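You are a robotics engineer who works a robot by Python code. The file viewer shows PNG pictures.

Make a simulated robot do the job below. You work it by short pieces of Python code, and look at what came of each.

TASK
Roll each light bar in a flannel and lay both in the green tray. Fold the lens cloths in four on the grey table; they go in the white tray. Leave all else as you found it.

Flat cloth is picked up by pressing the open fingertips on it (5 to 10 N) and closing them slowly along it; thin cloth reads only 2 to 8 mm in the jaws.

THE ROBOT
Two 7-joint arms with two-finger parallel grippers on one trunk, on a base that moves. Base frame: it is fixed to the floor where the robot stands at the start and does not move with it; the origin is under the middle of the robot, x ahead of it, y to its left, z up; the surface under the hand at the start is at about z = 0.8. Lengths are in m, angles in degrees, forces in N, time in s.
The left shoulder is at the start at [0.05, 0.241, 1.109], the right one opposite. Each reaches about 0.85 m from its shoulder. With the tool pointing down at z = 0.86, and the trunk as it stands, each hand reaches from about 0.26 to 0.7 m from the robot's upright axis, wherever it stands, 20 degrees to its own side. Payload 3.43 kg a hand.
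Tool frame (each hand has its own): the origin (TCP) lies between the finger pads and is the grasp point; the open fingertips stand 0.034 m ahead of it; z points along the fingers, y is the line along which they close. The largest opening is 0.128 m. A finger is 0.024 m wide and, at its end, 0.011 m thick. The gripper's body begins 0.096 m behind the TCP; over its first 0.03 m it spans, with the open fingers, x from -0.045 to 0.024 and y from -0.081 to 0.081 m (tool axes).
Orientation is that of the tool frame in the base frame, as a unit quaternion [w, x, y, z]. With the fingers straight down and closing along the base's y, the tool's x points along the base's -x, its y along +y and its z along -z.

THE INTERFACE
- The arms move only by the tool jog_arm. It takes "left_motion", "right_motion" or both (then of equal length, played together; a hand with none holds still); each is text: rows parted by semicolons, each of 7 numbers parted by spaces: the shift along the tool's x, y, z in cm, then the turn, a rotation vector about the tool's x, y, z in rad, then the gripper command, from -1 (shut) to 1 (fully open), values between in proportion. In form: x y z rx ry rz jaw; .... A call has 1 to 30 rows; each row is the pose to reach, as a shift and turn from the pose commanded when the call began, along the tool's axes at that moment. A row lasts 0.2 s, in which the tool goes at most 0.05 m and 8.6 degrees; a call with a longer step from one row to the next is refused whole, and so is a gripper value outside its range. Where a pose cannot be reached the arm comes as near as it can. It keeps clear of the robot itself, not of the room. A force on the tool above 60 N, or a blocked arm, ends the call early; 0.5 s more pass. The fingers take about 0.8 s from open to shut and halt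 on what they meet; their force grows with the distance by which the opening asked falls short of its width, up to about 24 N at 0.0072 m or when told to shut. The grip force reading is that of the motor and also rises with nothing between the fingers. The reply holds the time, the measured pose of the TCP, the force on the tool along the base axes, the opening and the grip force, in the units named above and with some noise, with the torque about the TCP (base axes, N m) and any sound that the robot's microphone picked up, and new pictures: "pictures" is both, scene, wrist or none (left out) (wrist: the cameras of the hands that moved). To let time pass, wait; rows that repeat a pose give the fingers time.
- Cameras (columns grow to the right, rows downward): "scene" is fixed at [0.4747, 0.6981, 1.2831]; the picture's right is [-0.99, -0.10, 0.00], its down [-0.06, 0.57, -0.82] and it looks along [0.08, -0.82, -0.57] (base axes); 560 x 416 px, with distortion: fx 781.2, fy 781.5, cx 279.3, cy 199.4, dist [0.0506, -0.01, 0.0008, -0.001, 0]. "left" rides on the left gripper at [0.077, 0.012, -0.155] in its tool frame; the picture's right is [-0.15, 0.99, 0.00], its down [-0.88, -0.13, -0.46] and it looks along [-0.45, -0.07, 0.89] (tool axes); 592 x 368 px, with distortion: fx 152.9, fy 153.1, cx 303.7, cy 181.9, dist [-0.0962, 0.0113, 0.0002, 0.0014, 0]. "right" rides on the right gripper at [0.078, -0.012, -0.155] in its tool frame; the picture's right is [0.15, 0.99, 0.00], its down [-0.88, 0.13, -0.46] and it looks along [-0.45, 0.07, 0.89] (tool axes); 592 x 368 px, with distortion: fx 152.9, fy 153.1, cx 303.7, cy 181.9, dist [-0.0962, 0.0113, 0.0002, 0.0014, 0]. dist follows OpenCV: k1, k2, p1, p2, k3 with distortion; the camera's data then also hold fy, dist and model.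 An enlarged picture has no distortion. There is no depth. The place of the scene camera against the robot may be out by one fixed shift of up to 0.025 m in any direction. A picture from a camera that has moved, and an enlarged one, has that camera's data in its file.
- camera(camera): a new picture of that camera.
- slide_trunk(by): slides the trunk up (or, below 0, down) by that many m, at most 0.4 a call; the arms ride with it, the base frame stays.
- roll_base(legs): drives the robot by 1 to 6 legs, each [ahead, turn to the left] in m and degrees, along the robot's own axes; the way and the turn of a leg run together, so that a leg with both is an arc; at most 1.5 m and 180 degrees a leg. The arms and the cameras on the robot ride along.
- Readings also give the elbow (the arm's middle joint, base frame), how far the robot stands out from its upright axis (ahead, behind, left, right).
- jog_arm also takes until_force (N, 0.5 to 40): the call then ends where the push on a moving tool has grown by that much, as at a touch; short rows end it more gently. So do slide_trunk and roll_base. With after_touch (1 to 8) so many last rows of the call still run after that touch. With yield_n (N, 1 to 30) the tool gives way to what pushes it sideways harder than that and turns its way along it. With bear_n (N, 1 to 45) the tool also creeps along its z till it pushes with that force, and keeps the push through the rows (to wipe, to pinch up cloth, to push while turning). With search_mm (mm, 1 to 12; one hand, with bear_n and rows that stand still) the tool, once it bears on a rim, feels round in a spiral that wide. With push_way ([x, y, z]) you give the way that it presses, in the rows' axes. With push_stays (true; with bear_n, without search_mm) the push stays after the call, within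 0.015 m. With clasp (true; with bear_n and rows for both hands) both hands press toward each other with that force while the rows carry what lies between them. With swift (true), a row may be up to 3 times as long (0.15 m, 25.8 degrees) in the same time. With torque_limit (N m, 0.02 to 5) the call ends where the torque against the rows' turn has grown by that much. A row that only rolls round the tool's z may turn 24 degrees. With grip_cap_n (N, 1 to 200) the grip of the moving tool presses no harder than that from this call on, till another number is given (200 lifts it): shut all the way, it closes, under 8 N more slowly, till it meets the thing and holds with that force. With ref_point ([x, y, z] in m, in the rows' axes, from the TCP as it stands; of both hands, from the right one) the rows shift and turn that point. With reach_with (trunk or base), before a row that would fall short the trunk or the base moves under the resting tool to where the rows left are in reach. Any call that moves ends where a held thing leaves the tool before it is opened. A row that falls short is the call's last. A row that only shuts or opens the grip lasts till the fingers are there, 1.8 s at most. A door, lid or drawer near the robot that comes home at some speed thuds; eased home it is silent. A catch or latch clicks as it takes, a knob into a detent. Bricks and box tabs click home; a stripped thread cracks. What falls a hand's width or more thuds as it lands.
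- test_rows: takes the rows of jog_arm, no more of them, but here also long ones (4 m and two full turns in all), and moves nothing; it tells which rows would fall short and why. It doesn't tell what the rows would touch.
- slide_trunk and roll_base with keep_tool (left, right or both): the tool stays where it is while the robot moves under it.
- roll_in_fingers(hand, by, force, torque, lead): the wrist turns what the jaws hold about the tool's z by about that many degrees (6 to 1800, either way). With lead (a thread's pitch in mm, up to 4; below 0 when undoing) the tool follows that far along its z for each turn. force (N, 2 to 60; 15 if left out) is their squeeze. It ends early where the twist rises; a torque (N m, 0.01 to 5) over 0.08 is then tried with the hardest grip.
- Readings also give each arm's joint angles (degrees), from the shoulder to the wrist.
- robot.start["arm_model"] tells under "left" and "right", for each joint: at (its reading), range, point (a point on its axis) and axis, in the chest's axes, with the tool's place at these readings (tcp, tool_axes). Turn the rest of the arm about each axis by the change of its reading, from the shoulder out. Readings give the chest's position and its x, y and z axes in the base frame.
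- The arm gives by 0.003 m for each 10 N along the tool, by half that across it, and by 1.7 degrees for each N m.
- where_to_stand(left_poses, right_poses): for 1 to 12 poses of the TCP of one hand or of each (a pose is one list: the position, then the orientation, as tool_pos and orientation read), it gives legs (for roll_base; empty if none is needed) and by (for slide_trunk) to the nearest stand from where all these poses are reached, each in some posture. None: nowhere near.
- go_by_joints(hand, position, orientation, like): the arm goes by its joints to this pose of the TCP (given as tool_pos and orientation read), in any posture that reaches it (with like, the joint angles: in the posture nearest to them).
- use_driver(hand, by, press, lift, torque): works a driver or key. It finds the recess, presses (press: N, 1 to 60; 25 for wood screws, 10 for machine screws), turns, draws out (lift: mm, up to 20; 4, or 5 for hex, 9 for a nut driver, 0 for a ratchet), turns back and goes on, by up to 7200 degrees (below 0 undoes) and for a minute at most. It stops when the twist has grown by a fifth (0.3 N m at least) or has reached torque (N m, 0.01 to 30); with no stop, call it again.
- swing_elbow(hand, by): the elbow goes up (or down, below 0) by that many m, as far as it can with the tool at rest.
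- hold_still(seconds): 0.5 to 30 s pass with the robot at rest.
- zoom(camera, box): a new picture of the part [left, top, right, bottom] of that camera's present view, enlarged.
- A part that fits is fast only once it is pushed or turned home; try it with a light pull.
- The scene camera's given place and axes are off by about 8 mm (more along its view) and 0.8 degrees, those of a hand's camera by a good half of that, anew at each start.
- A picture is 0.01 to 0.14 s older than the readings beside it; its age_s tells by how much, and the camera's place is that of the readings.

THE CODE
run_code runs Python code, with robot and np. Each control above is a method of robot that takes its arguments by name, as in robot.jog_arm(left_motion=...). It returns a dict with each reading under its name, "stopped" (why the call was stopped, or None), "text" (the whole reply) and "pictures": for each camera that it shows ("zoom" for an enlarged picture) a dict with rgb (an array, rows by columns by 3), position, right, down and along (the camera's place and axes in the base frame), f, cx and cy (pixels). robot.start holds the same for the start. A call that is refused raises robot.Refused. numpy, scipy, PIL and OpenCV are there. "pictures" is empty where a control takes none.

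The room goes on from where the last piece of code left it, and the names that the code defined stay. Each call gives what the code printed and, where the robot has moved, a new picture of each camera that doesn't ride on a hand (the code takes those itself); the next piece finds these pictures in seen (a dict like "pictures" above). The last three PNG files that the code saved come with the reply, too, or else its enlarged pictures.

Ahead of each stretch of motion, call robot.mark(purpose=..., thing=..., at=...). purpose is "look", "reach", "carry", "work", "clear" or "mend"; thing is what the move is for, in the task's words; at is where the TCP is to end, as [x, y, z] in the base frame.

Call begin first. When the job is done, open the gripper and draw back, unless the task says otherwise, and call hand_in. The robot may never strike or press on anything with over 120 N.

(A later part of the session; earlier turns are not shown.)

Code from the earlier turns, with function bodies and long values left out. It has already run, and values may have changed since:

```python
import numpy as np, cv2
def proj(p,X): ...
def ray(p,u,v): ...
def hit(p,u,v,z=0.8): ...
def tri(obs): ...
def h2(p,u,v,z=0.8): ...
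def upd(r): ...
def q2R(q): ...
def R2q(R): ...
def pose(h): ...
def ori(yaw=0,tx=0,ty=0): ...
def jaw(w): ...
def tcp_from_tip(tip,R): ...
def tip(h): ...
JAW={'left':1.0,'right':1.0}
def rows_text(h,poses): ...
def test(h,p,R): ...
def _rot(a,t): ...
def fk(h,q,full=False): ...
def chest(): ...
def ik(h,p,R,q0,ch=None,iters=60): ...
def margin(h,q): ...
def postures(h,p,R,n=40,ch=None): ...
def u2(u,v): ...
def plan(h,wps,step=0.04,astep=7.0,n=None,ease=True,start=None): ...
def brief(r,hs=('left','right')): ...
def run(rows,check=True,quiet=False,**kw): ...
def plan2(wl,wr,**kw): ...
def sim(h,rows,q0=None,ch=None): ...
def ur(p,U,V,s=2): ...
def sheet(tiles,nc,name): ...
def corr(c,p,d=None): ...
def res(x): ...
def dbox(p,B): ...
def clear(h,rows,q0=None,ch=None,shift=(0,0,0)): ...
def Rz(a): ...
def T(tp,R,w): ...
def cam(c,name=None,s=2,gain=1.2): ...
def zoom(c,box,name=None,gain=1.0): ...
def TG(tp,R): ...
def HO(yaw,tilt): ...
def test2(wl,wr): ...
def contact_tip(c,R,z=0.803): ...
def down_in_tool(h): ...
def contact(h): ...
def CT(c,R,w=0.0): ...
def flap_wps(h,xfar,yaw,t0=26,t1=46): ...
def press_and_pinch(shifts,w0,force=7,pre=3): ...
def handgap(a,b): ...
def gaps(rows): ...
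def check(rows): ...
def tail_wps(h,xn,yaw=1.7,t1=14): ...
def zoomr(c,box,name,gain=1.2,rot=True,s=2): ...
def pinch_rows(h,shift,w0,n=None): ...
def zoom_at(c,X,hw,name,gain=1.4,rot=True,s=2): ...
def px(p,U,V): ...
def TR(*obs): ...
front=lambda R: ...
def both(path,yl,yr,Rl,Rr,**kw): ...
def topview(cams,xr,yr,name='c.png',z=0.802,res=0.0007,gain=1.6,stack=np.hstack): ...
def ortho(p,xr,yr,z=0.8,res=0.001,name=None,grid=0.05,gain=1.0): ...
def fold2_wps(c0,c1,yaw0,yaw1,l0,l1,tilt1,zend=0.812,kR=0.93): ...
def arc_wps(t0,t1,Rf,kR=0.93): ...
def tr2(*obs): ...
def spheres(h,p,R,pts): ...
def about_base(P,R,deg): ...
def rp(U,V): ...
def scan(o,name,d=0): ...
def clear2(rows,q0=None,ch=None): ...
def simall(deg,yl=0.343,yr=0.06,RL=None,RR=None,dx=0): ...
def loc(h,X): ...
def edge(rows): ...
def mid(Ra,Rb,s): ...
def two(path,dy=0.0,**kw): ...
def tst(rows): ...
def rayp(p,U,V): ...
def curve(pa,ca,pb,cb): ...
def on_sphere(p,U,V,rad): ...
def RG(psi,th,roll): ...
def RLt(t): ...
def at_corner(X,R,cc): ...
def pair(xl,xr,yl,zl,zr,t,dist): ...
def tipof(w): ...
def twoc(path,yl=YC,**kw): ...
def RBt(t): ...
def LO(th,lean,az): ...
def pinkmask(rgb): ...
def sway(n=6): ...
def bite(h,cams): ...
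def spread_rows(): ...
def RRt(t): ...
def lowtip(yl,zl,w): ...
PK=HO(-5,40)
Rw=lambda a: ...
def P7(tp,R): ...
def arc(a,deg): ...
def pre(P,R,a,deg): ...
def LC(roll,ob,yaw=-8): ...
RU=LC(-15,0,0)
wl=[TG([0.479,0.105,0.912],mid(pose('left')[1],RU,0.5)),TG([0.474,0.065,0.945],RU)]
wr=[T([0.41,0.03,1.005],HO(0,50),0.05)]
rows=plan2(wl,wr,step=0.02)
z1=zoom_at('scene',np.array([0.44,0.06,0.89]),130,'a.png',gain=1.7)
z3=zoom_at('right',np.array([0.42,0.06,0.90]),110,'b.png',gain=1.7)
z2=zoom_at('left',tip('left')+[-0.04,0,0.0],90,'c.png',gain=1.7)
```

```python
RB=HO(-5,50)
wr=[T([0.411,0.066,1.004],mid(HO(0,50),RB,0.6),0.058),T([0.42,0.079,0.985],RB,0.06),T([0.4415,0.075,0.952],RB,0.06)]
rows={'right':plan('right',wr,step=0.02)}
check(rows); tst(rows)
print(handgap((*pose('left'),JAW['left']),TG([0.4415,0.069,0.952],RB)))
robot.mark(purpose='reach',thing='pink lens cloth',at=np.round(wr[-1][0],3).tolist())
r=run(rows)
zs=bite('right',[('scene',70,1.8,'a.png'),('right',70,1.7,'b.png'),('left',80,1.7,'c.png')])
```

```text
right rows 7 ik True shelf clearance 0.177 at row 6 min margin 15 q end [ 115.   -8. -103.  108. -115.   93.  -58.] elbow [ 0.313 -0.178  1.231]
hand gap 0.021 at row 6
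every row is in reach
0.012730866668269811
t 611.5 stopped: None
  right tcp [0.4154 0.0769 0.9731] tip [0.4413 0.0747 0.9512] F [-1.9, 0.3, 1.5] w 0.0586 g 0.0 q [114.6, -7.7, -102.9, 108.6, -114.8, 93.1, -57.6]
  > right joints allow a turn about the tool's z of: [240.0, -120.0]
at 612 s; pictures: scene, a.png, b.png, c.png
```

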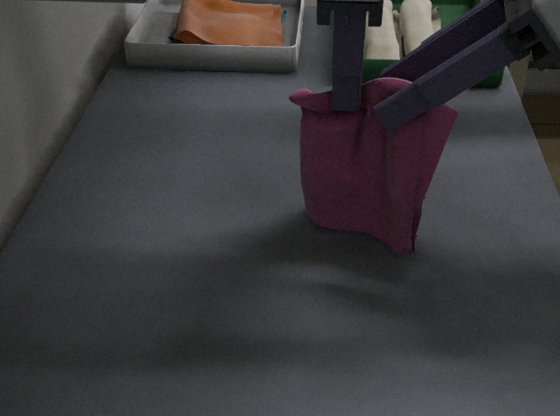

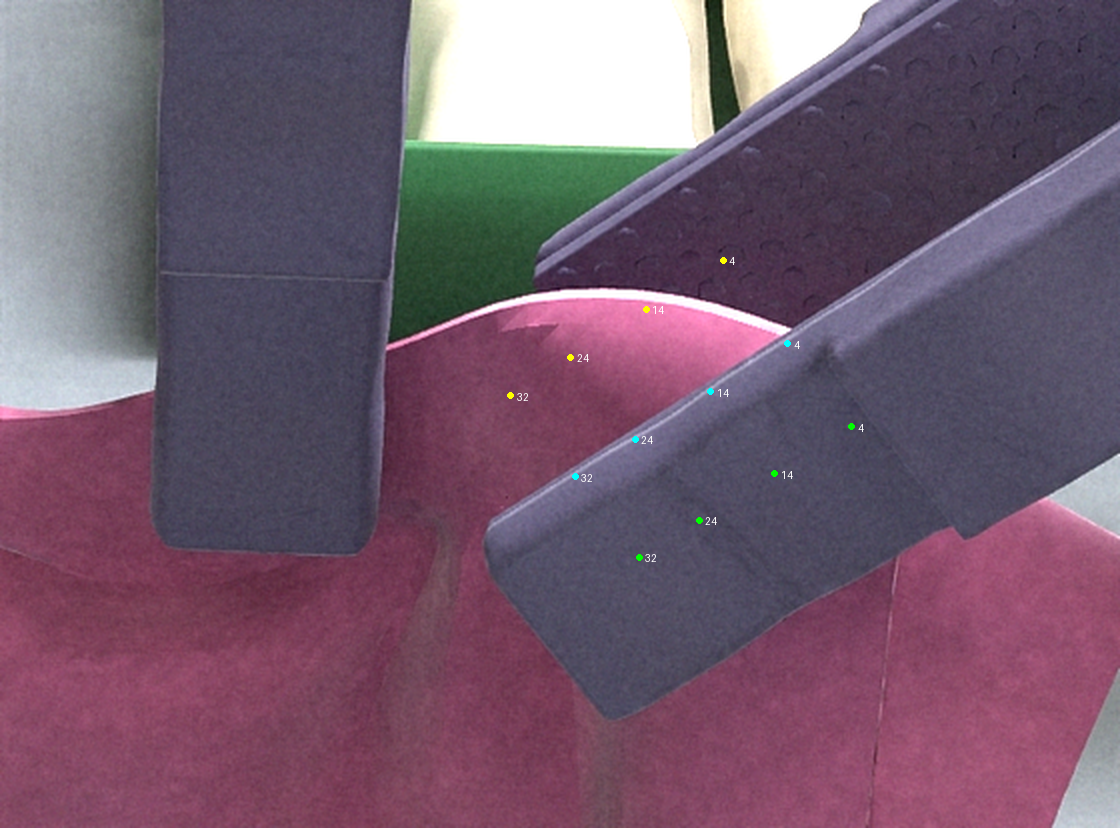

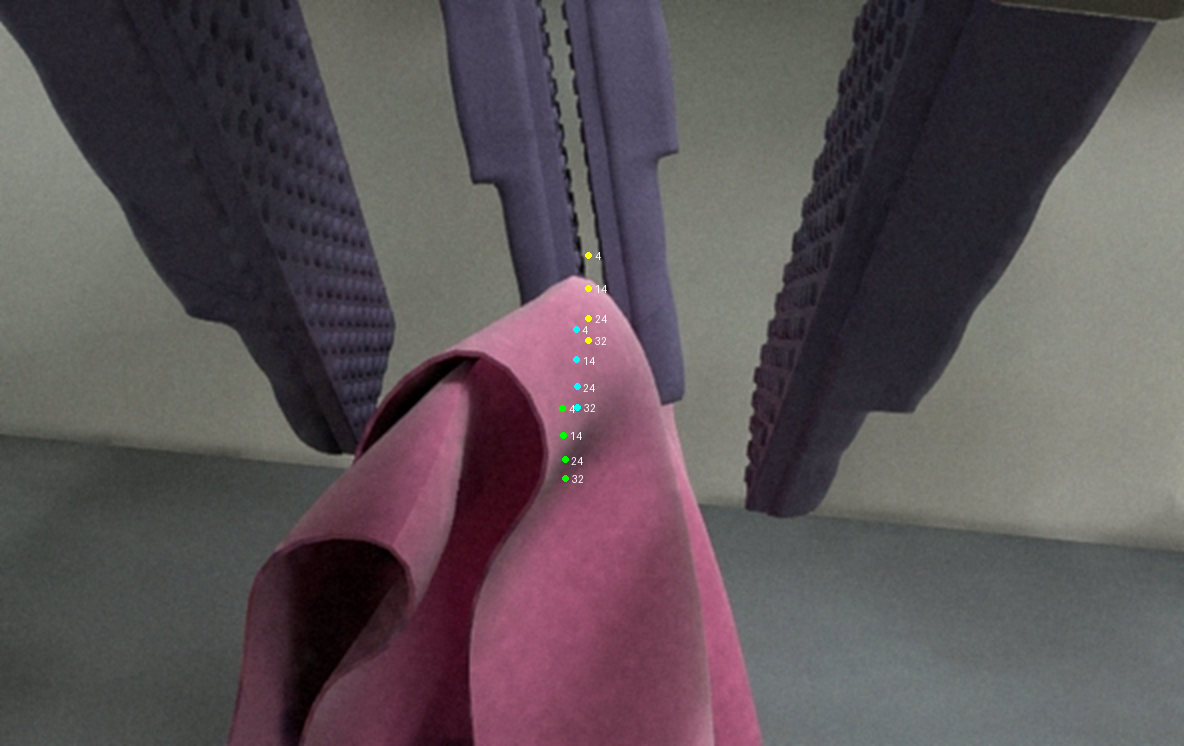

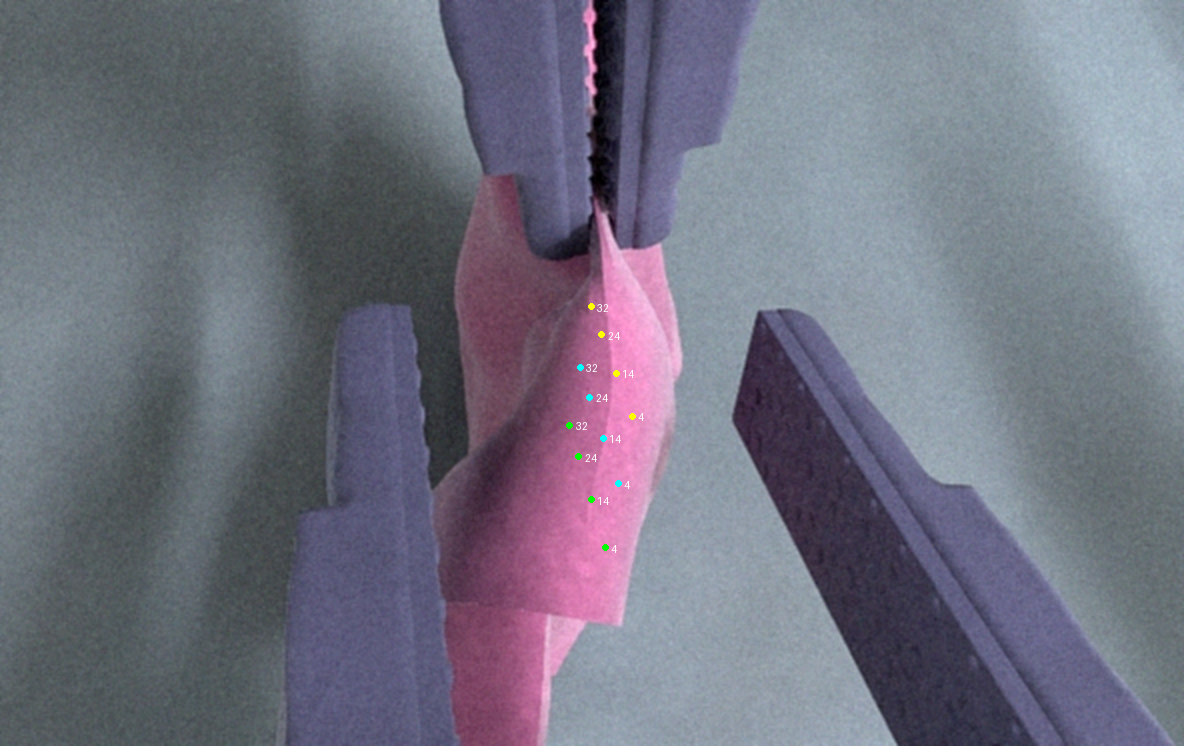

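```python
p,R=pose('right'); sh=np.array([0,-0.004,0.0008])
ws=[0.048,0.036,0.026,0.018,0.013]
rws=[(p+sh*(i+1)/5,R,jaw(w)) for i,w in enumerate(ws)]+[(p+sh,R,-1.0)]*3
robot.mark(purpose='reach',thing='pink lens cloth',at=np.round(p+sh,3).tolist())
r=run({'right':rws}); brief(r)
Xt=tip('right')
z1=zoom_at('scene',Xt+[0,0,-0.03],110,'a.png',gain=1.7)
z3=zoom_at('right',Xt+[-0.02,0,-0.02],90,'b.png',gain=1.7)
```

```text
t 624.1 stopped: None
  right tcp [0.4151 0.0729 0.9749] tip [0.441  0.0708 0.953 ] F [-1.1, 2.6, -1.4] w 0.0068 g 8.8 q [114.9, -6.9, -102.8, 109.4, -114.6, 93.1, -57.8]
  > right joints allow a turn about the tool's z of: [240.0, -120.0]
t 624.1 stopped: None
  left tcp [0.4742 0.0739 0.9777] tip [0.4741 0.0651 0.9449] F [1.2, -1.7, 0.5] w 0.0034 g 24.5 q [104.2, 29.9, -92.6, 88.4, 110.3, -82.0, 58.4]
  right tcp [0.4151 0.0729 0.9749] tip [0.441  0.0708 0.953 ] F [-1.1, 2.6, -1.4] w 0.0068 g 8.8 q [114.9, -6.9, -102.8, 109.4, -114.6, 93.1, -57.8]
  > right joints allow a turn about the tool's z of: [240.0, -120.0]
at 624 s; pictures: scene, a.png, b.png
```

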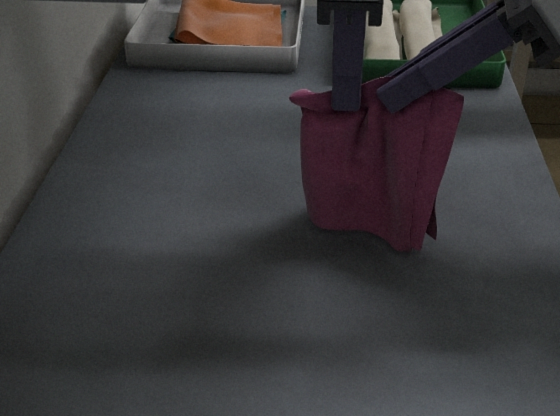

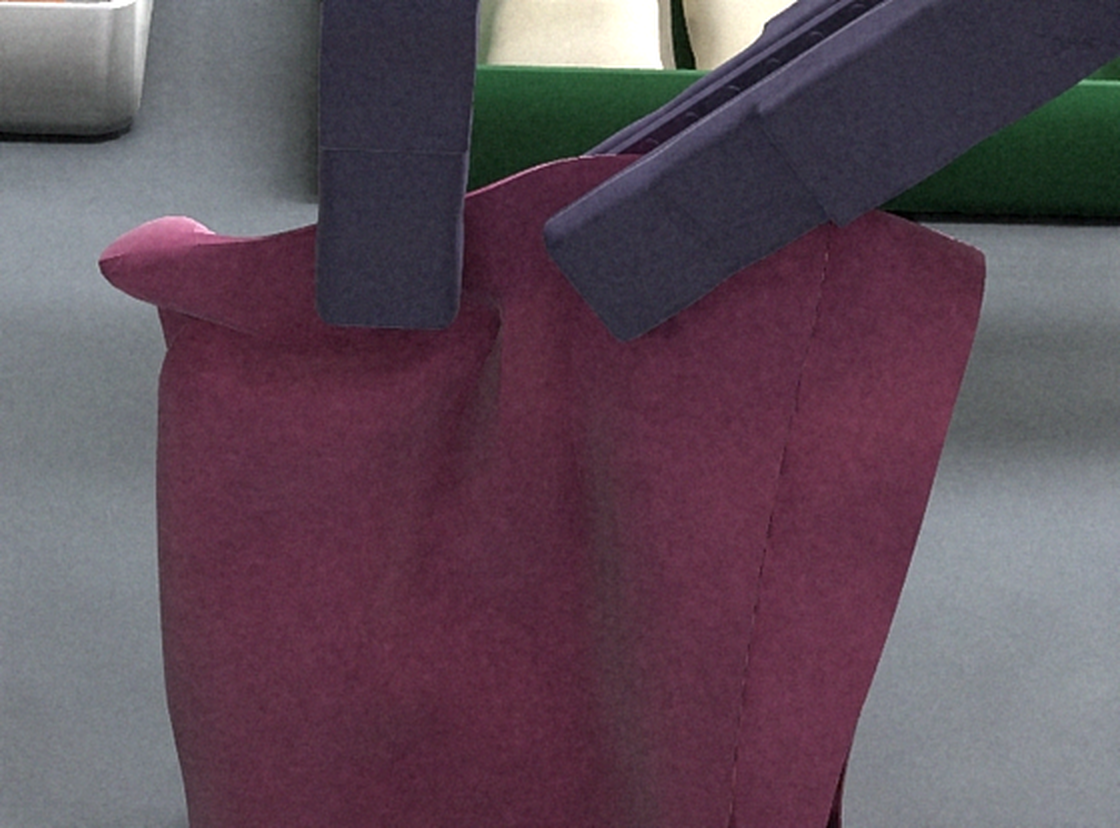

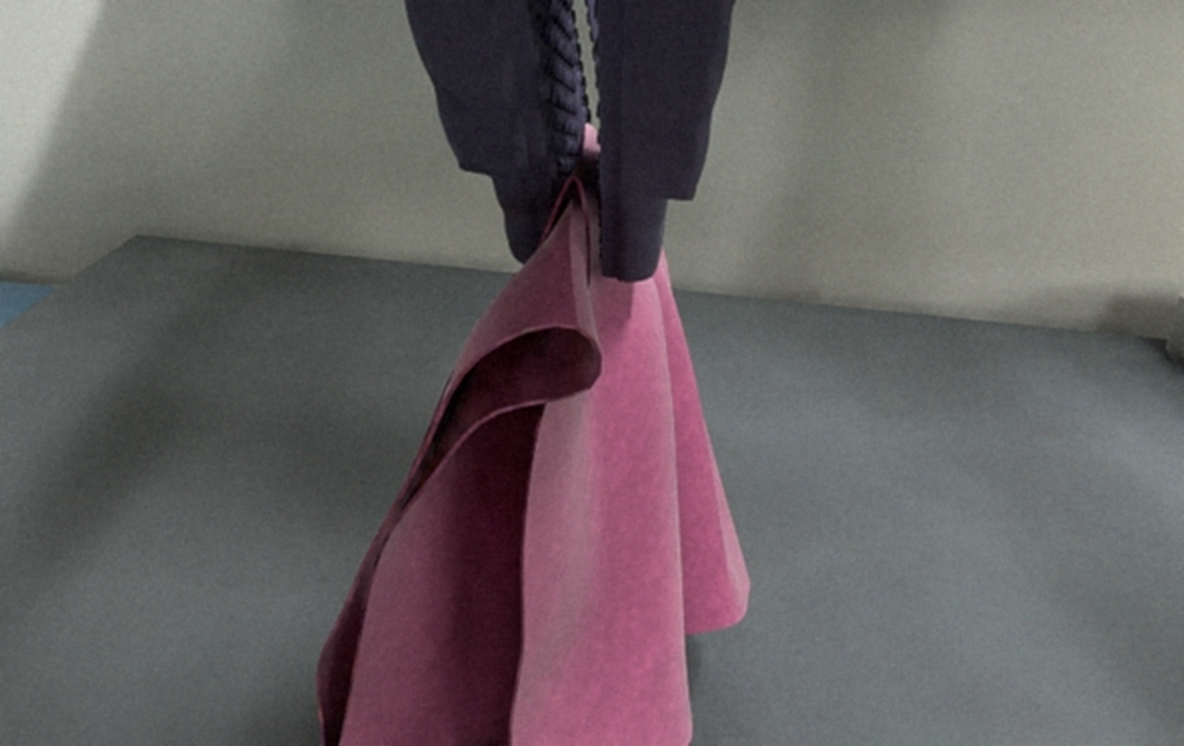

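```python
print(r['text'])
print(rows_text('right',rws))
c=robot.camera(camera='right'); print(c['text'][:1500])
```

```text
clock: 624.1
left_tool_pos: [0.4742, 0.0739, 0.9777]
left_orientation: [-0.002, -0.001, 0.991, -0.131]
left_force: [1.2, -1.7, 0.5]
left_mean force: [1.14, -1.79, 0.52]
left_wrist_torque: [0.42, 0.33, -0.02]
left_width: 0.0034
left_grasp_force: 24.5
left_joint angles: [104.2, 29.9, -92.6, 88.4, 110.3, -82.0, 58.4]
left_elbow: [0.302, 0.38, 1.1761]
right_tool_pos: [0.4151, 0.0729, 0.9749]
right_orientation: [0.422, 0.035, 0.906, -0.017]
right_force: [-1.1, 2.6, -1.4]
right_mean force: [-1.08, 2.54, -1.44]
right_wrist_torque: [-0.25, 0.08, -0.04]
right_width: 0.0068
right_grasp_force: 8.8
right_joint angles: [114.9, -6.9, -102.8, 109.4, -114.6, 93.1, -57.8]
right_elbow: [0.313, -0.183, 1.233]
right joints allow a turn about the tool's z of: [240.0, -120.0]
trunk travel left (down, up): [-0.28, 0.121]
robot x, y, heading: [-0.0163, 0.0032, 0.1]
stands out: [0.54, 0.28, 0.44, 0.3]
chest position: [-0.0164, 0.0002, 1.1087]
chest axes: [[1.0, 0.0039, 0.0], [-0.0039, 1.0, 0.0], [0.0, 0.0, 1.0]]
0.1220 0.3216 0.1091 0.0035 -0.0000 0.0028 -0.2500; 0.1058 0.2418 0.1036 0.0035 -0.0000 0.0028 -0.4375; 0.0897 0.1620 0.0982 0.0035 -0.0000 0.0028 -0.5938; 0.0735 0.0822 0.0927 0.0035 -0.0000 0.0028 -0.7188; 0.0573 0.0025 0.0872 0.0035 -0.0000 0.0028 -0.7969; 0.0573 0.0025 0.0872 0.0035 -0.0000 0.0028 -1.0000; 0.0573 0.0025 0.0872 0.0035 -0.0000 0.0028 -1.0000; 0.0573 0.0025 0.0872 0.0035 -0.0000 0.0028 -1.0000
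taken
at 624 s; pictures: none, as the robot has not moved
```

```python
r=upd(robot.jog_arm(right_motion='0 0 0 0 0 0 -1',grip_cap_n=200)); brief(r)
Xt=tip('right')
z3=zoom_at('right',Xt+[-0.02,0,-0.0],50,'b.png',gain=1.9)
z2=zoom_at('left',Xt+[-0.0,0,0.01],60,'c.png',gain=1.7)
```

```text
t 624.4 stopped: None
  left tcp [0.4742 0.0739 0.9777] tip [0.4741 0.0651 0.9449] F [1.2, -1.8, 0.6] w 0.0034 g 24.2 q [104.2, 29.9, -92.6, 88.4, 110.3, -82.0, 58.4]
  right tcp [0.4151 0.0729 0.9749] tip [0.441  0.0708 0.953 ] F [-1.1, 2.5, -1.4] w 0.0068 g 8.4 q [114.9, -6.9, -102.8, 109.4, -114.6, 93.1, -57.8]
  > right joints allow a turn about the tool's z of: [240.0, -120.0]
at 624 s; pictures: scene, b.png, c.png
```

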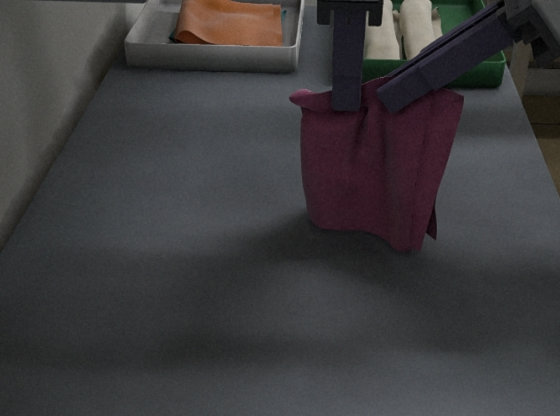

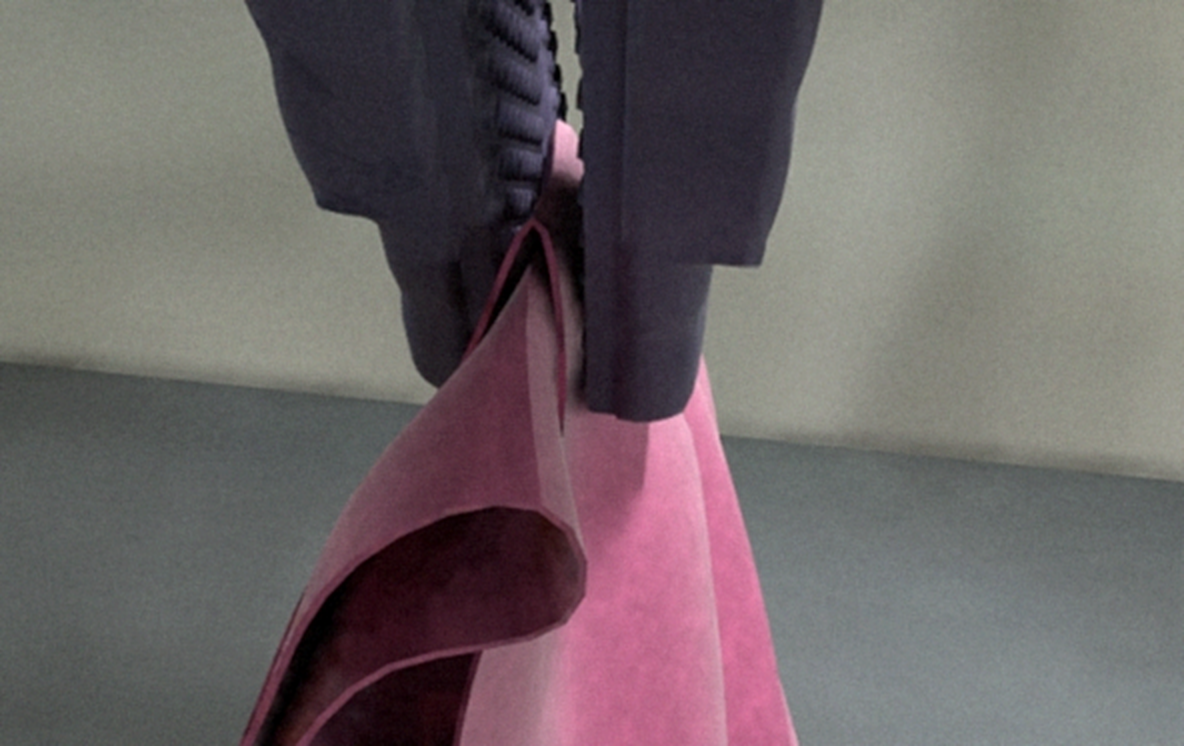

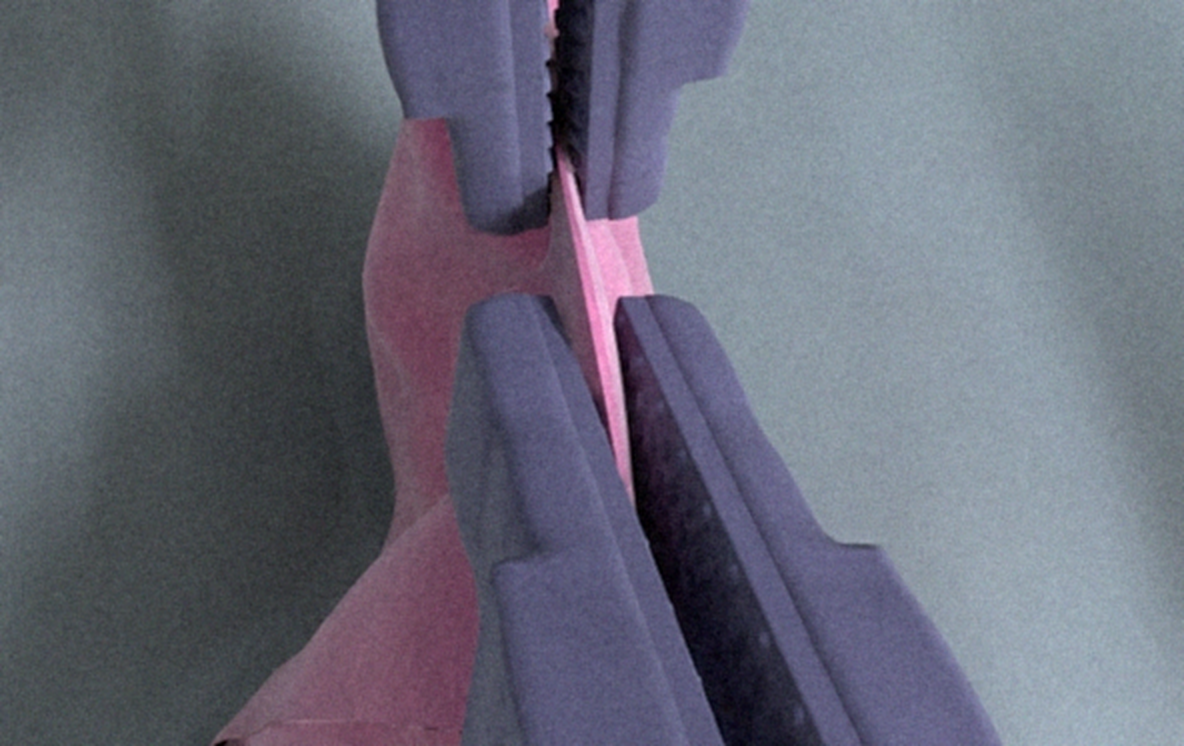

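```python
r=upd(robot.hold_still(seconds=1.0)); brief(r)
```

```text
t 625.4 stopped: None
  left tcp [0.4742 0.0739 0.9777] tip [0.4741 0.0651 0.9449] F [1.1, -1.8, 0.6] w 0.0034 g 24.1 q [104.2, 29.9, -92.6, 88.4, 110.3, -82.0, 58.4]
  right tcp [0.4151 0.0729 0.9749] tip [0.441  0.0708 0.953 ] F [-0.9, 2.6, -1.5] w 0.0068 g 9.0 q [114.9, -6.9, -102.8, 109.4, -114.6, 93.1, -57.8]
at 625 s; pictures: scene
```

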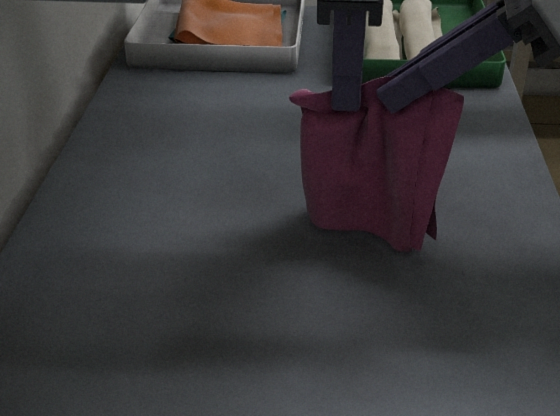

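```python
r=upd(robot.jog_arm(right_motion='0 0 0.1 0 0 0 -1; 0 0 0.1 0 0 0 -1; 0 0 0.1 0 0 0 -1',grip_cap_n=24)); brief(r)
```

```text
t 626.1 stopped: None
  left tcp [0.4745 0.074  0.9774] tip [0.4744 0.0652 0.9446] F [2.3, -1.6, -0.3] w 0.0034 g 23.9 q [104.2, 29.9, -92.6, 88.4, 110.2, -82.0, 58.4]
  right tcp [0.4157 0.0732 0.9741] tip [0.4416 0.0711 0.9522] F [-2.1, 2.9, -0.4] w 0.0068 g 8.7 q [114.8, -7.0, -102.9, 109.3, -114.7, 93.0, -57.8]
  > right joints allow a turn about the tool's z of: [240.0, -120.0]
at 626 s; pictures: scene
```

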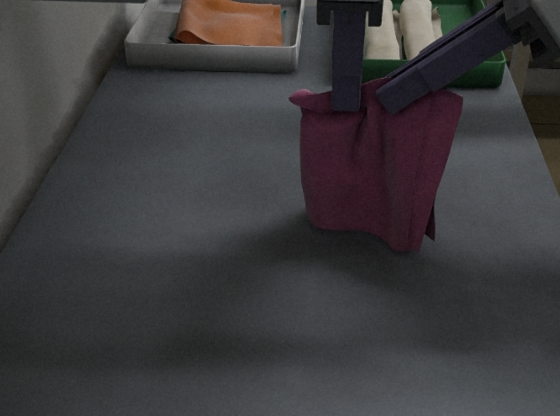

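```python
robot.mark(purpose='mend',thing='pink lens cloth: firm up the grip',at=np.round(pose('right')[0],3).tolist())
r=upd(robot.jog_arm(right_motion='0 0 0 0 0 0 %.4f; 0 0 0 0 0 0 -1'%jaw(0.012),grip_cap_n=200)); brief(r)
Xt=tip('right')
z3=zoom_at('right',Xt+[-0.02,0,-0.0],50,'b.png',gain=1.9)
```

```text
t 631.8 stopped: None
  left tcp [0.4742 0.074  0.9777] tip [0.4741 0.0652 0.9449] F [1.6, -2.1, 1.7] w 0.0034 g 24.0 q [104.2, 29.9, -92.6, 88.4, 110.2, -82.0, 58.4]
  right tcp [0.4157 0.0731 0.9741] tip [0.4416 0.071  0.9522] F [-0.1, 3.2, -0.4] w 0.0065 g 11.3 q [114.8, -7.1, -102.9, 109.2, -114.6, 93.0, -58.0]
  > right joints allow a turn about the tool's z of: [240.0, -120.0]
at 632 s; pictures: scene, b.png
```

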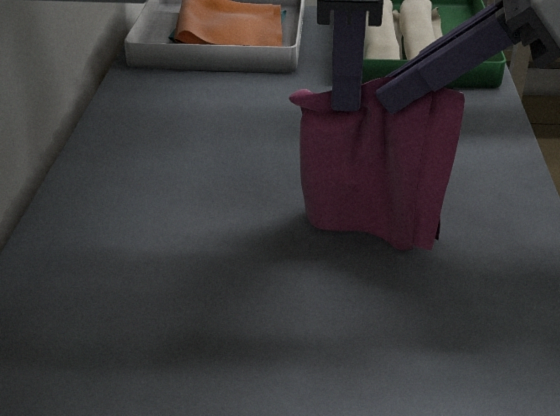

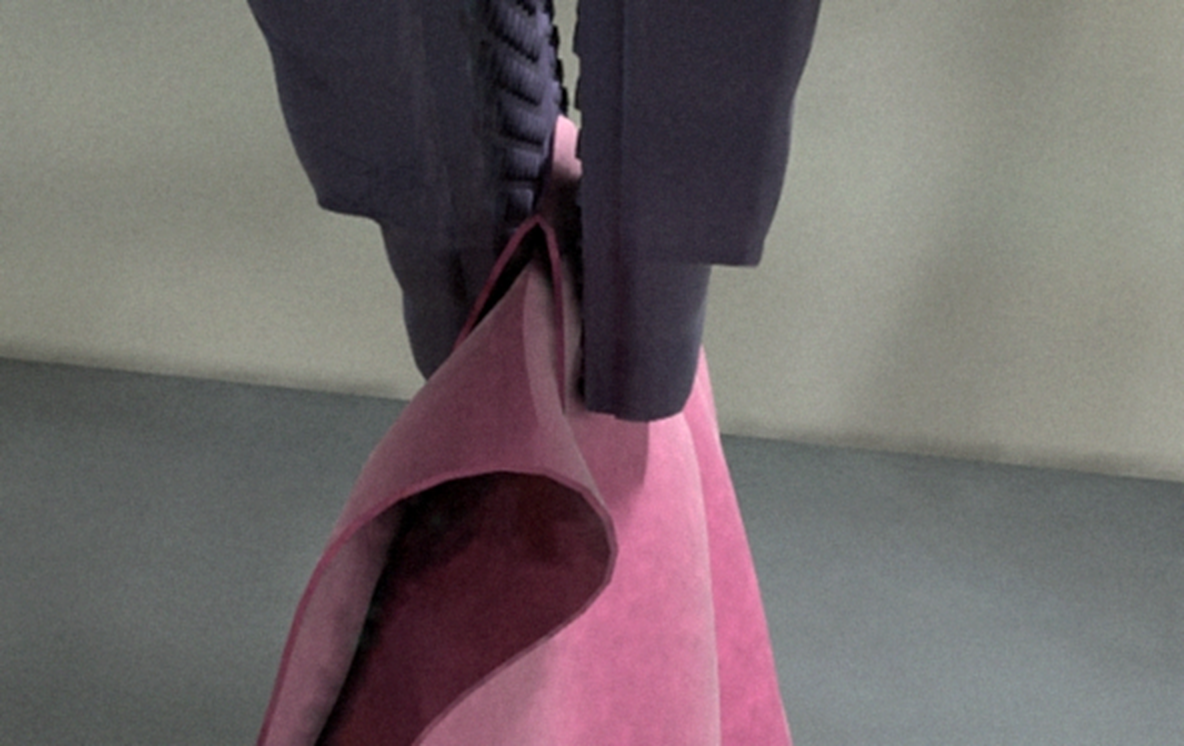

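```python
p,R=pose('left'); az=R.apply([0,0,1])
robot.mark(purpose='clear',thing='pink lens cloth',at=np.round(p-az*0.012,3).tolist())
rws=[(p-az*0.0015,R,jaw(0.028)),(p-az*0.004,R,jaw(0.028)),(p-az*0.007,R,jaw(0.028))]
r=run({'left':rws}); brief(r)
Xt=tip('right')
z1=zoom_at('scene',Xt+[0,0,-0.06],130,'a.png',gain=1.7)
z3=zoom_at('right',Xt+[-0.02,0,-0.06],110,'b.png',gain=1.7)
```

```text
t 632.8 stopped: None
  left tcp [0.4739 0.0756 0.985 ] tip [0.4738 0.0668 0.9522] F [-0.2, 0.0, 0.1] w 0.0284 g 0.0 q [104.8, 30.0, -92.1, 88.2, 110.7, -82.9, 58.3]
  > left joints allow a turn about the tool's z of: [230.0, -140.0]
t 632.8 stopped: None
  left tcp [0.4739 0.0756 0.985 ] tip [0.4738 0.0668 0.9522] F [-0.2, 0.0, 0.1] w 0.0284 g 0.0 q [104.8, 30.0, -92.1, 88.2, 110.7, -82.9, 58.3]
  right tcp [0.4159 0.0729 0.974 ] tip [0.4418 0.0708 0.9521] F [-0.1, 1.3, -0.2] w 0.0046 g 6.9 q [114.8, -7.0, -102.9, 109.3, -114.7, 93.0, -57.8]
  > left joints allow a turn about the tool's z of: [230.0, -140.0]
at 634 s; pictures: scene, a.png, b.png
```

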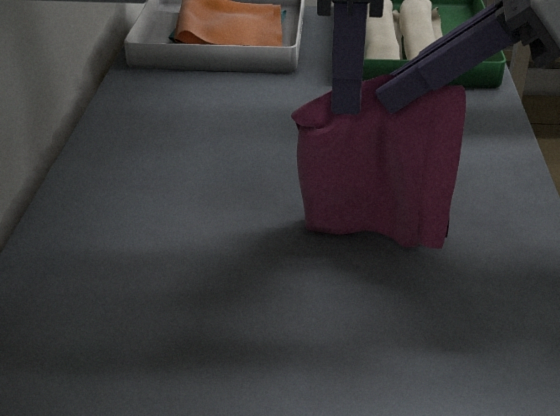

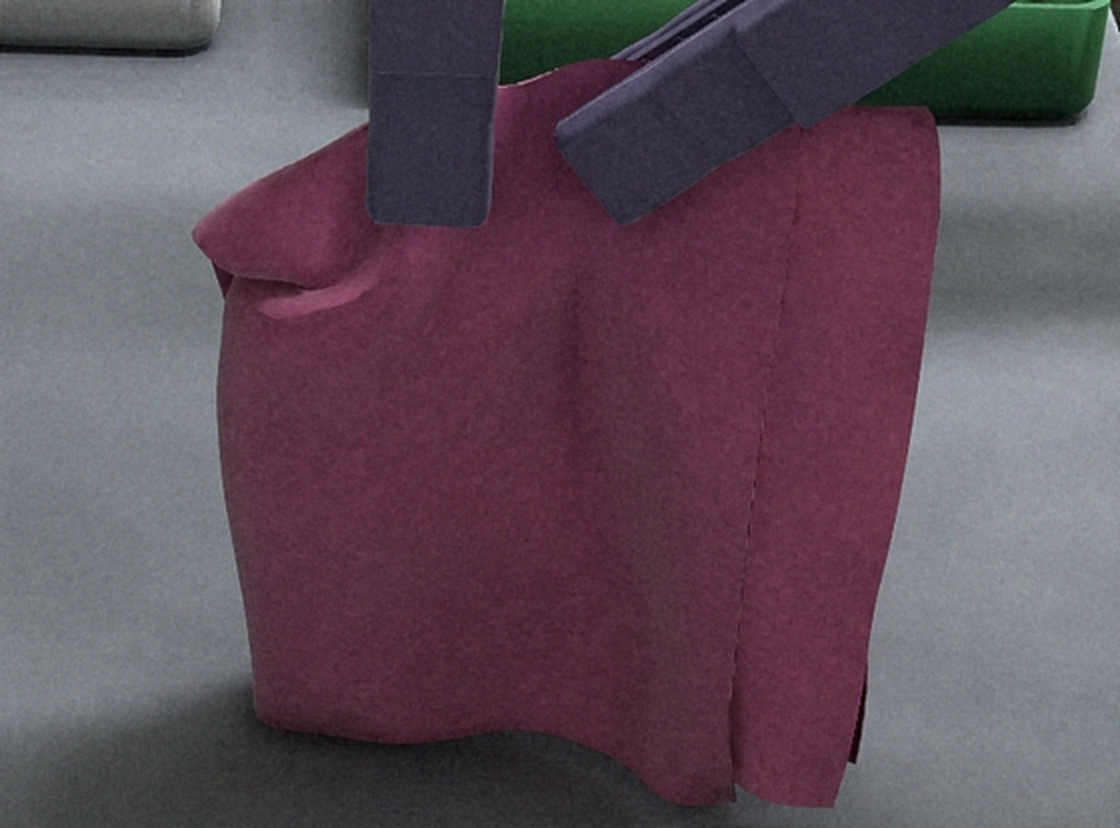

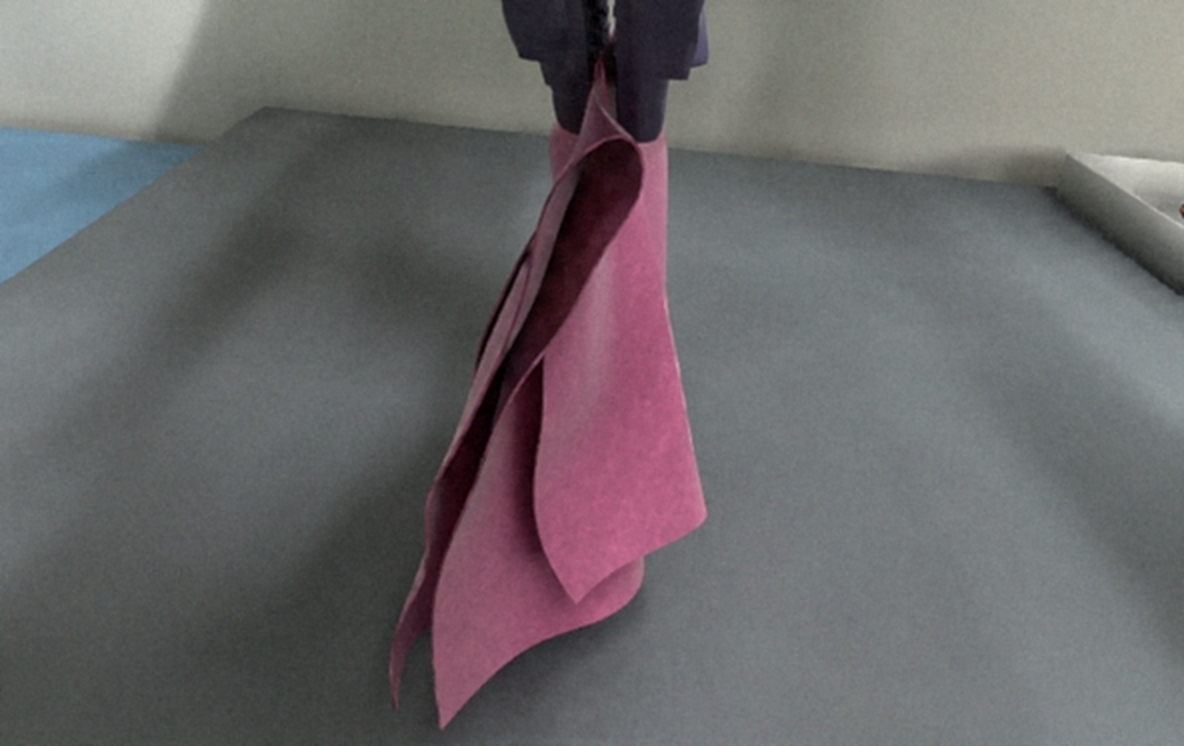

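```python
tl=tip('left'); RL0=pose('left')[1]
wl=[T(tl+[0.002,0.008,0.034],RL0,0.028),T([0.468,0.15,1.02],mid(RL0,PK,0.3),0.05),T([0.42,0.32,1.10],PK,0.07)]
L=plan('left',wl,step=0.035)
wr=[TG([0.447,0.045,0.972],HO(-5,50)),TG([0.475,-0.06,0.985],HO(-7,51)),TG([0.53,-0.165,0.982],HO(-8,53))]
Rr=plan('right',wr,step=0.028)
Rr=[(*pose('right'),-1.0)]*3+Rr
rows={'left':L,'right':Rr}; print(len(L),len(Rr)); check(rows); clear2(L)
robot.mark(purpose='carry',thing='pink lens cloth',at=np.round(wr[-1][0],3).tolist())
r=run(rows)
Xt=tip('right')
z1=zoom_at('scene',Xt+[0,0,-0.12],130,'a.png',gain=1.7)
z3=zoom_at('right',Xt+[-0.02,0,-0.07],120,'b.png',gain=1.7)
z2=zoom_at('left',Xt+[0,0,-0.07],45,'c.png',gain=1.7)
```

```text
12 15
left rows 12 ik True shelf clearance 0.027 at row 1 min margin 17 q end [127.  80. -84. 127.  94. -90.  44.] elbow [0.091 0.543 1.156]
right rows 15 ik True shelf clearance 0.087 at row 14 min margin 15 q end [ 120.   38. -114.  128. -128.   80.  -76.] elbow [ 0.26  -0.418  1.228]
hand gap 0.013 at row 0
left shelf-2 clearance 0.095 at row 11
t 637.2 stopped: None
  left tcp [0.3992 0.3223 1.1257] tip [0.4209 0.3203 1.0996] F [-0.7, -1.9, 0.5] w 0.0702 g 0.1 q [124.8, 79.6, -81.8, 127.2, 93.6, -90.5, 43.5]
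  right tcp [ 0.5019 -0.1618  1.0019] tip [ 0.5288 -0.1656  0.9814] F [-2.0, 1.1, 0.4] w 0.0046 g 6.4 q [119.3, 38.7, -113.8, 128.4, -128.6, 80.5, -75.4]
  > left joints allow a turn about the tool's z of: [210.0, -120.0]
  > right joints allow a turn about the tool's z of: [290.0, -120.0]
at 638 s; pictures: scene, a.png, b.png, c.png
```

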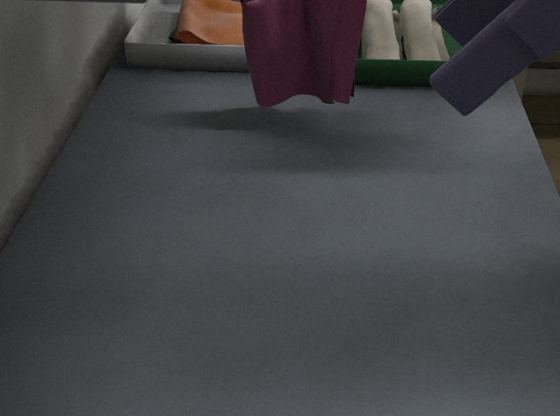

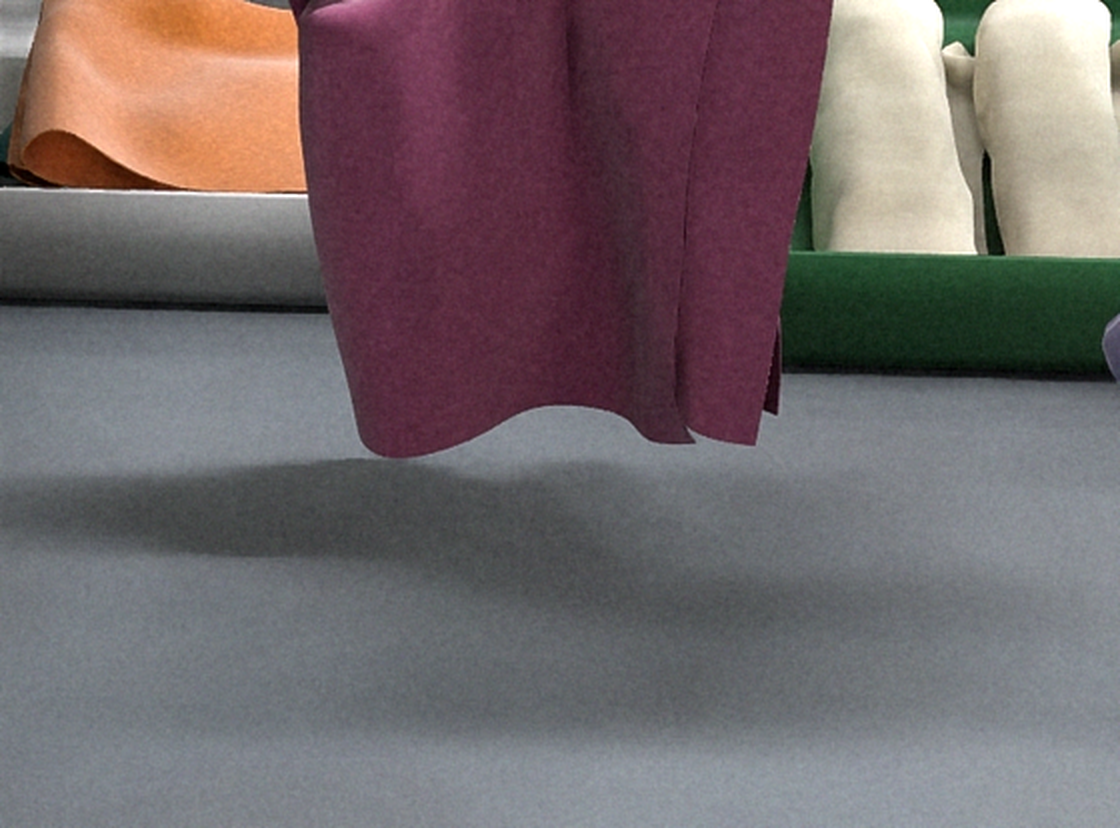

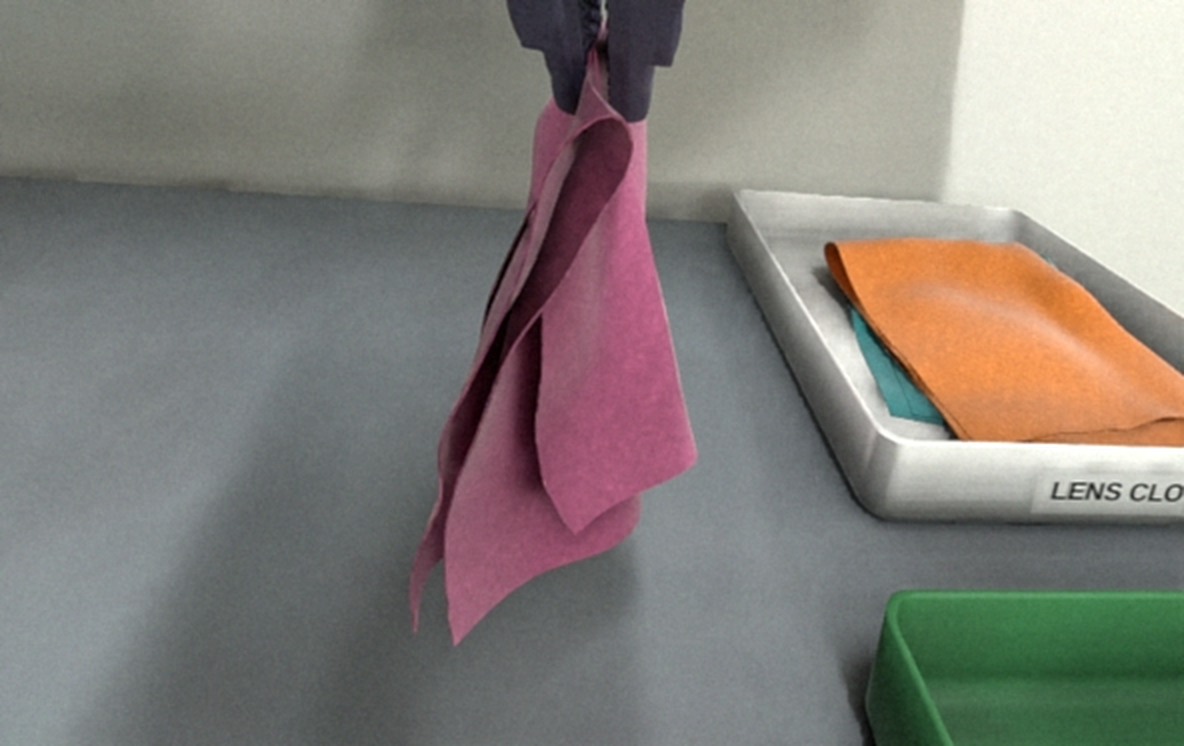

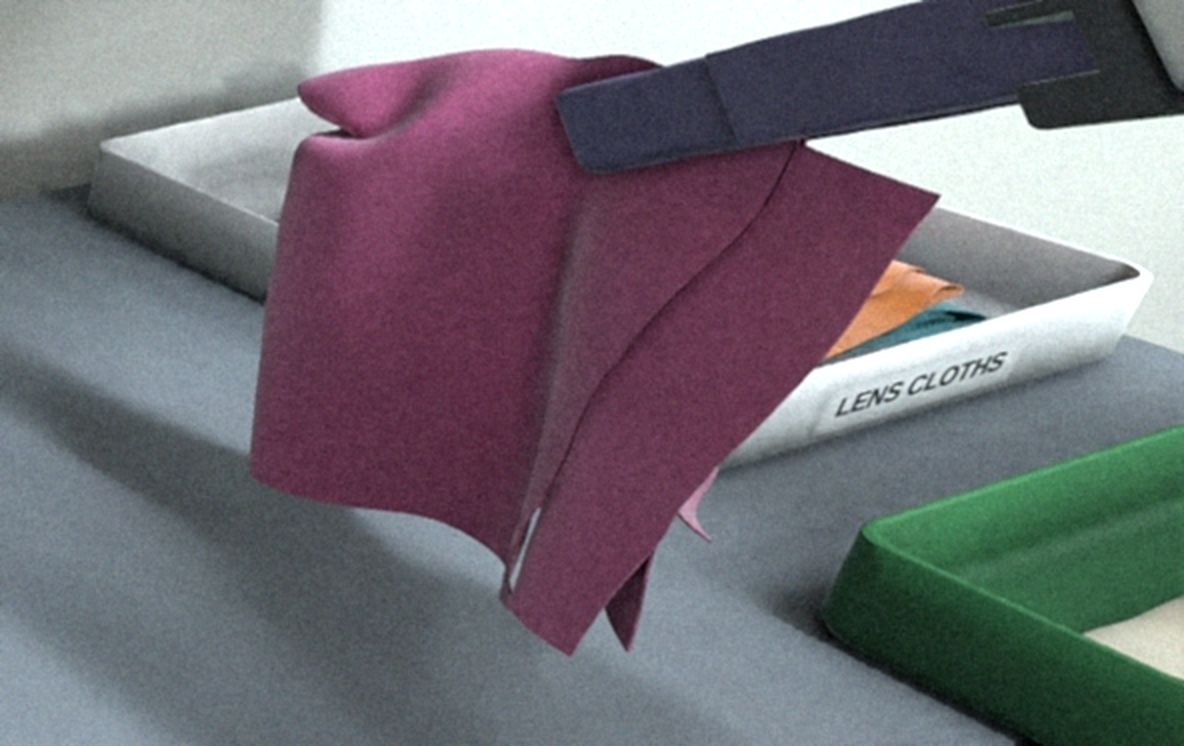

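```python
print('tip',Xt)
print('L2',TR((z3,416,632),(z2,571,656),(z1,756,445)))
print('L3',TR((z3,455,646),(z2,630,651),(z1,778,414)))
print('L4',TR((z3,577,533),(z2,710,541)))
print('L1',TR((z2,502,598),(z1,694,442)))
print('far',TR((z2,252,472),(z1,375,455)))
print('closed corner',TR((z2,298,90),(z3,540,115)))
print('inner near top',TR((z2,938,196),(z3,615,118)))
print('orange far hem corner',TR((z3,828,245),(z1,50,132)))
for nm,(U,V,z) in dict(or_near=(957,438,0.815),teal=(890,415,0.808),rimN=(895,440,0.84),rimF=(738,192,0.84),rimF2=(1018,208,0.84)).items(): print(nm,hit(z3,*px(z3,U,V),z).round(3))
for tl_ in (54,58,62):
    for z in (0.965,0.975,0.985):
        rr=plan('right',[TG([0.62,-0.24,z],HO(0,tl_)),TG([0.672,-0.34,z],HO(2,tl_))]); print(tl_,z,end=' '); clear('right',rr)
```

```text
tip [ 0.5288 -0.1656  0.9814]
L2 (array([ 0.4718, -0.1271,  0.8443]), np.float64(1.5))
L3 (array([ 0.4662, -0.1381,  0.8484]), np.float64(1.6))
L4 (array([ 0.4727, -0.1656,  0.8757]), np.float64(0.1))
L1 (array([ 0.4901, -0.1276,  0.8465]), np.float64(5.0))
far (array([ 0.5798, -0.1492,  0.8239]), np.float64(0.5))
closed corner (array([ 0.5942, -0.1444,  0.9582]), np.float64(17.5))
inner near top (array([ 0.46  , -0.1618,  0.9925]), np.float64(2.2))
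orange far hem corner (array([ 0.7094, -0.3317,  0.8394]), np.float64(1.9))
or_near [ 0.58  -0.346  0.815]
teal [ 0.6   -0.326  0.808]
rimN [ 0.549 -0.296  0.84 ]
rimF [ 0.776 -0.288  0.84 ]
rimF2 [ 0.792 -0.52   0.84 ]
54 0.965 right rows 8 ik True shelf clearance 0.007 at row 7 min margin 18 q end [ 117.   58. -124.   97. -122.   37. -122.] elbow [ 0.198 -0.495  1.181]
54 0.975 right rows 8 ik True shelf clearance -0.001 at row 7 min margin 18 q end [ 118.   58. -123.   97. -120.   38. -124.] elbow [ 0.196 -0.495  1.183]
54 0.985 right rows 8 ik True shelf clearance -0.002 at row 7 min margin 18 q end [ 118.   59. -122.   97. -118.   40. -126.] elbow [ 0.195 -0.496  1.185]
58 0.965 right rows 8 ik True shelf clearance 0.018 at row 7 min margin 17 q end [ 117.   60. -126.  100. -132.   35. -113.] elbow [ 0.193 -0.499  1.178]
58 0.975 right rows 8 ik True shelf clearance 0.009 at row 7 min margin 17 q end [ 118.   60. -125.  100. -130.   36. -115.] elbow [ 0.191 -0.5    1.179]
58 0.985 right rows 8 ik True shelf clearance 0.006 at row 7 min margin 17 q end [ 119.   60. -124.  100. -128.   37. -117.] elbow [ 0.189 -0.5    1.181]
62 0.965 right rows 8 ik True shelf clearance 0.030 at row 7 min margin 13 q end [ 116.   61. -127.  102. -144.   34. -103.] elbow [ 0.189 -0.503  1.172]
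62 0.975 right rows 8 ik True shelf clearance 0.022 at row 7 min margin 15 q end [ 117.   61. -127.  102. -141.   34. -106.] elbow [ 0.187 -0.504  1.174]
62 0.985 right rows 8 ik True shelf clearance 0.014 at row 7 min margin 17 q end [ 118.   61. -126.  102. -139.   35. -108.] elbow [ 0.185 -0.504  1.176]
at 638 s; pictures: none, as the robot has not moved
```

```python
wr=[TG([0.60,-0.215,0.983],HO(-3,59)),TG([0.654,-0.285,0.982],HO(2,62)),TG([0.665,-0.355,0.977],HO(3,62))]
rows={'right':plan('right',wr,step=0.022)}; check(rows)
robot.mark(purpose='carry',thing='pink lens cloth',at=np.round(tcp_from_tip([0.668,-0.468,0.85],HO(2,52)),3).tolist())
r=run(rows)
Xt=tip('right')
z1=zoom_at('scene',np.array([0.67,-0.33,0.82]),100,'a.png',gain=1.7)
z3=zoom_at('right',Xt+[-0.0,0,-0.09],120,'b.png',gain=1.5)
z2=zoom_at('left',Xt+[0,0,-0.09],38,'c.png',gain=1.5)
```

```text
right rows 14 ik True shelf clearance 0.022 at row 11 min margin 16 q end [ 118.   64. -127.  103. -139.   32. -111.] elbow [ 0.172 -0.513  1.17 ]
hand gap 0.353 at row 0
t 640.9 stopped: None
  right tcp [ 0.6342 -0.3567  0.9941] tip [ 0.6642 -0.3552  0.9782] F [-1.3, 3.0, -0.9] w 0.0046 g 6.5 q [115.8, 65.3, -123.3, 103.1, -138.3, 33.5, -112.7]
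  > right joints allow a turn about the tool's z of: [310.0, -70.0]
at 642 s; pictures: scene, a.png, b.png, c.png
```

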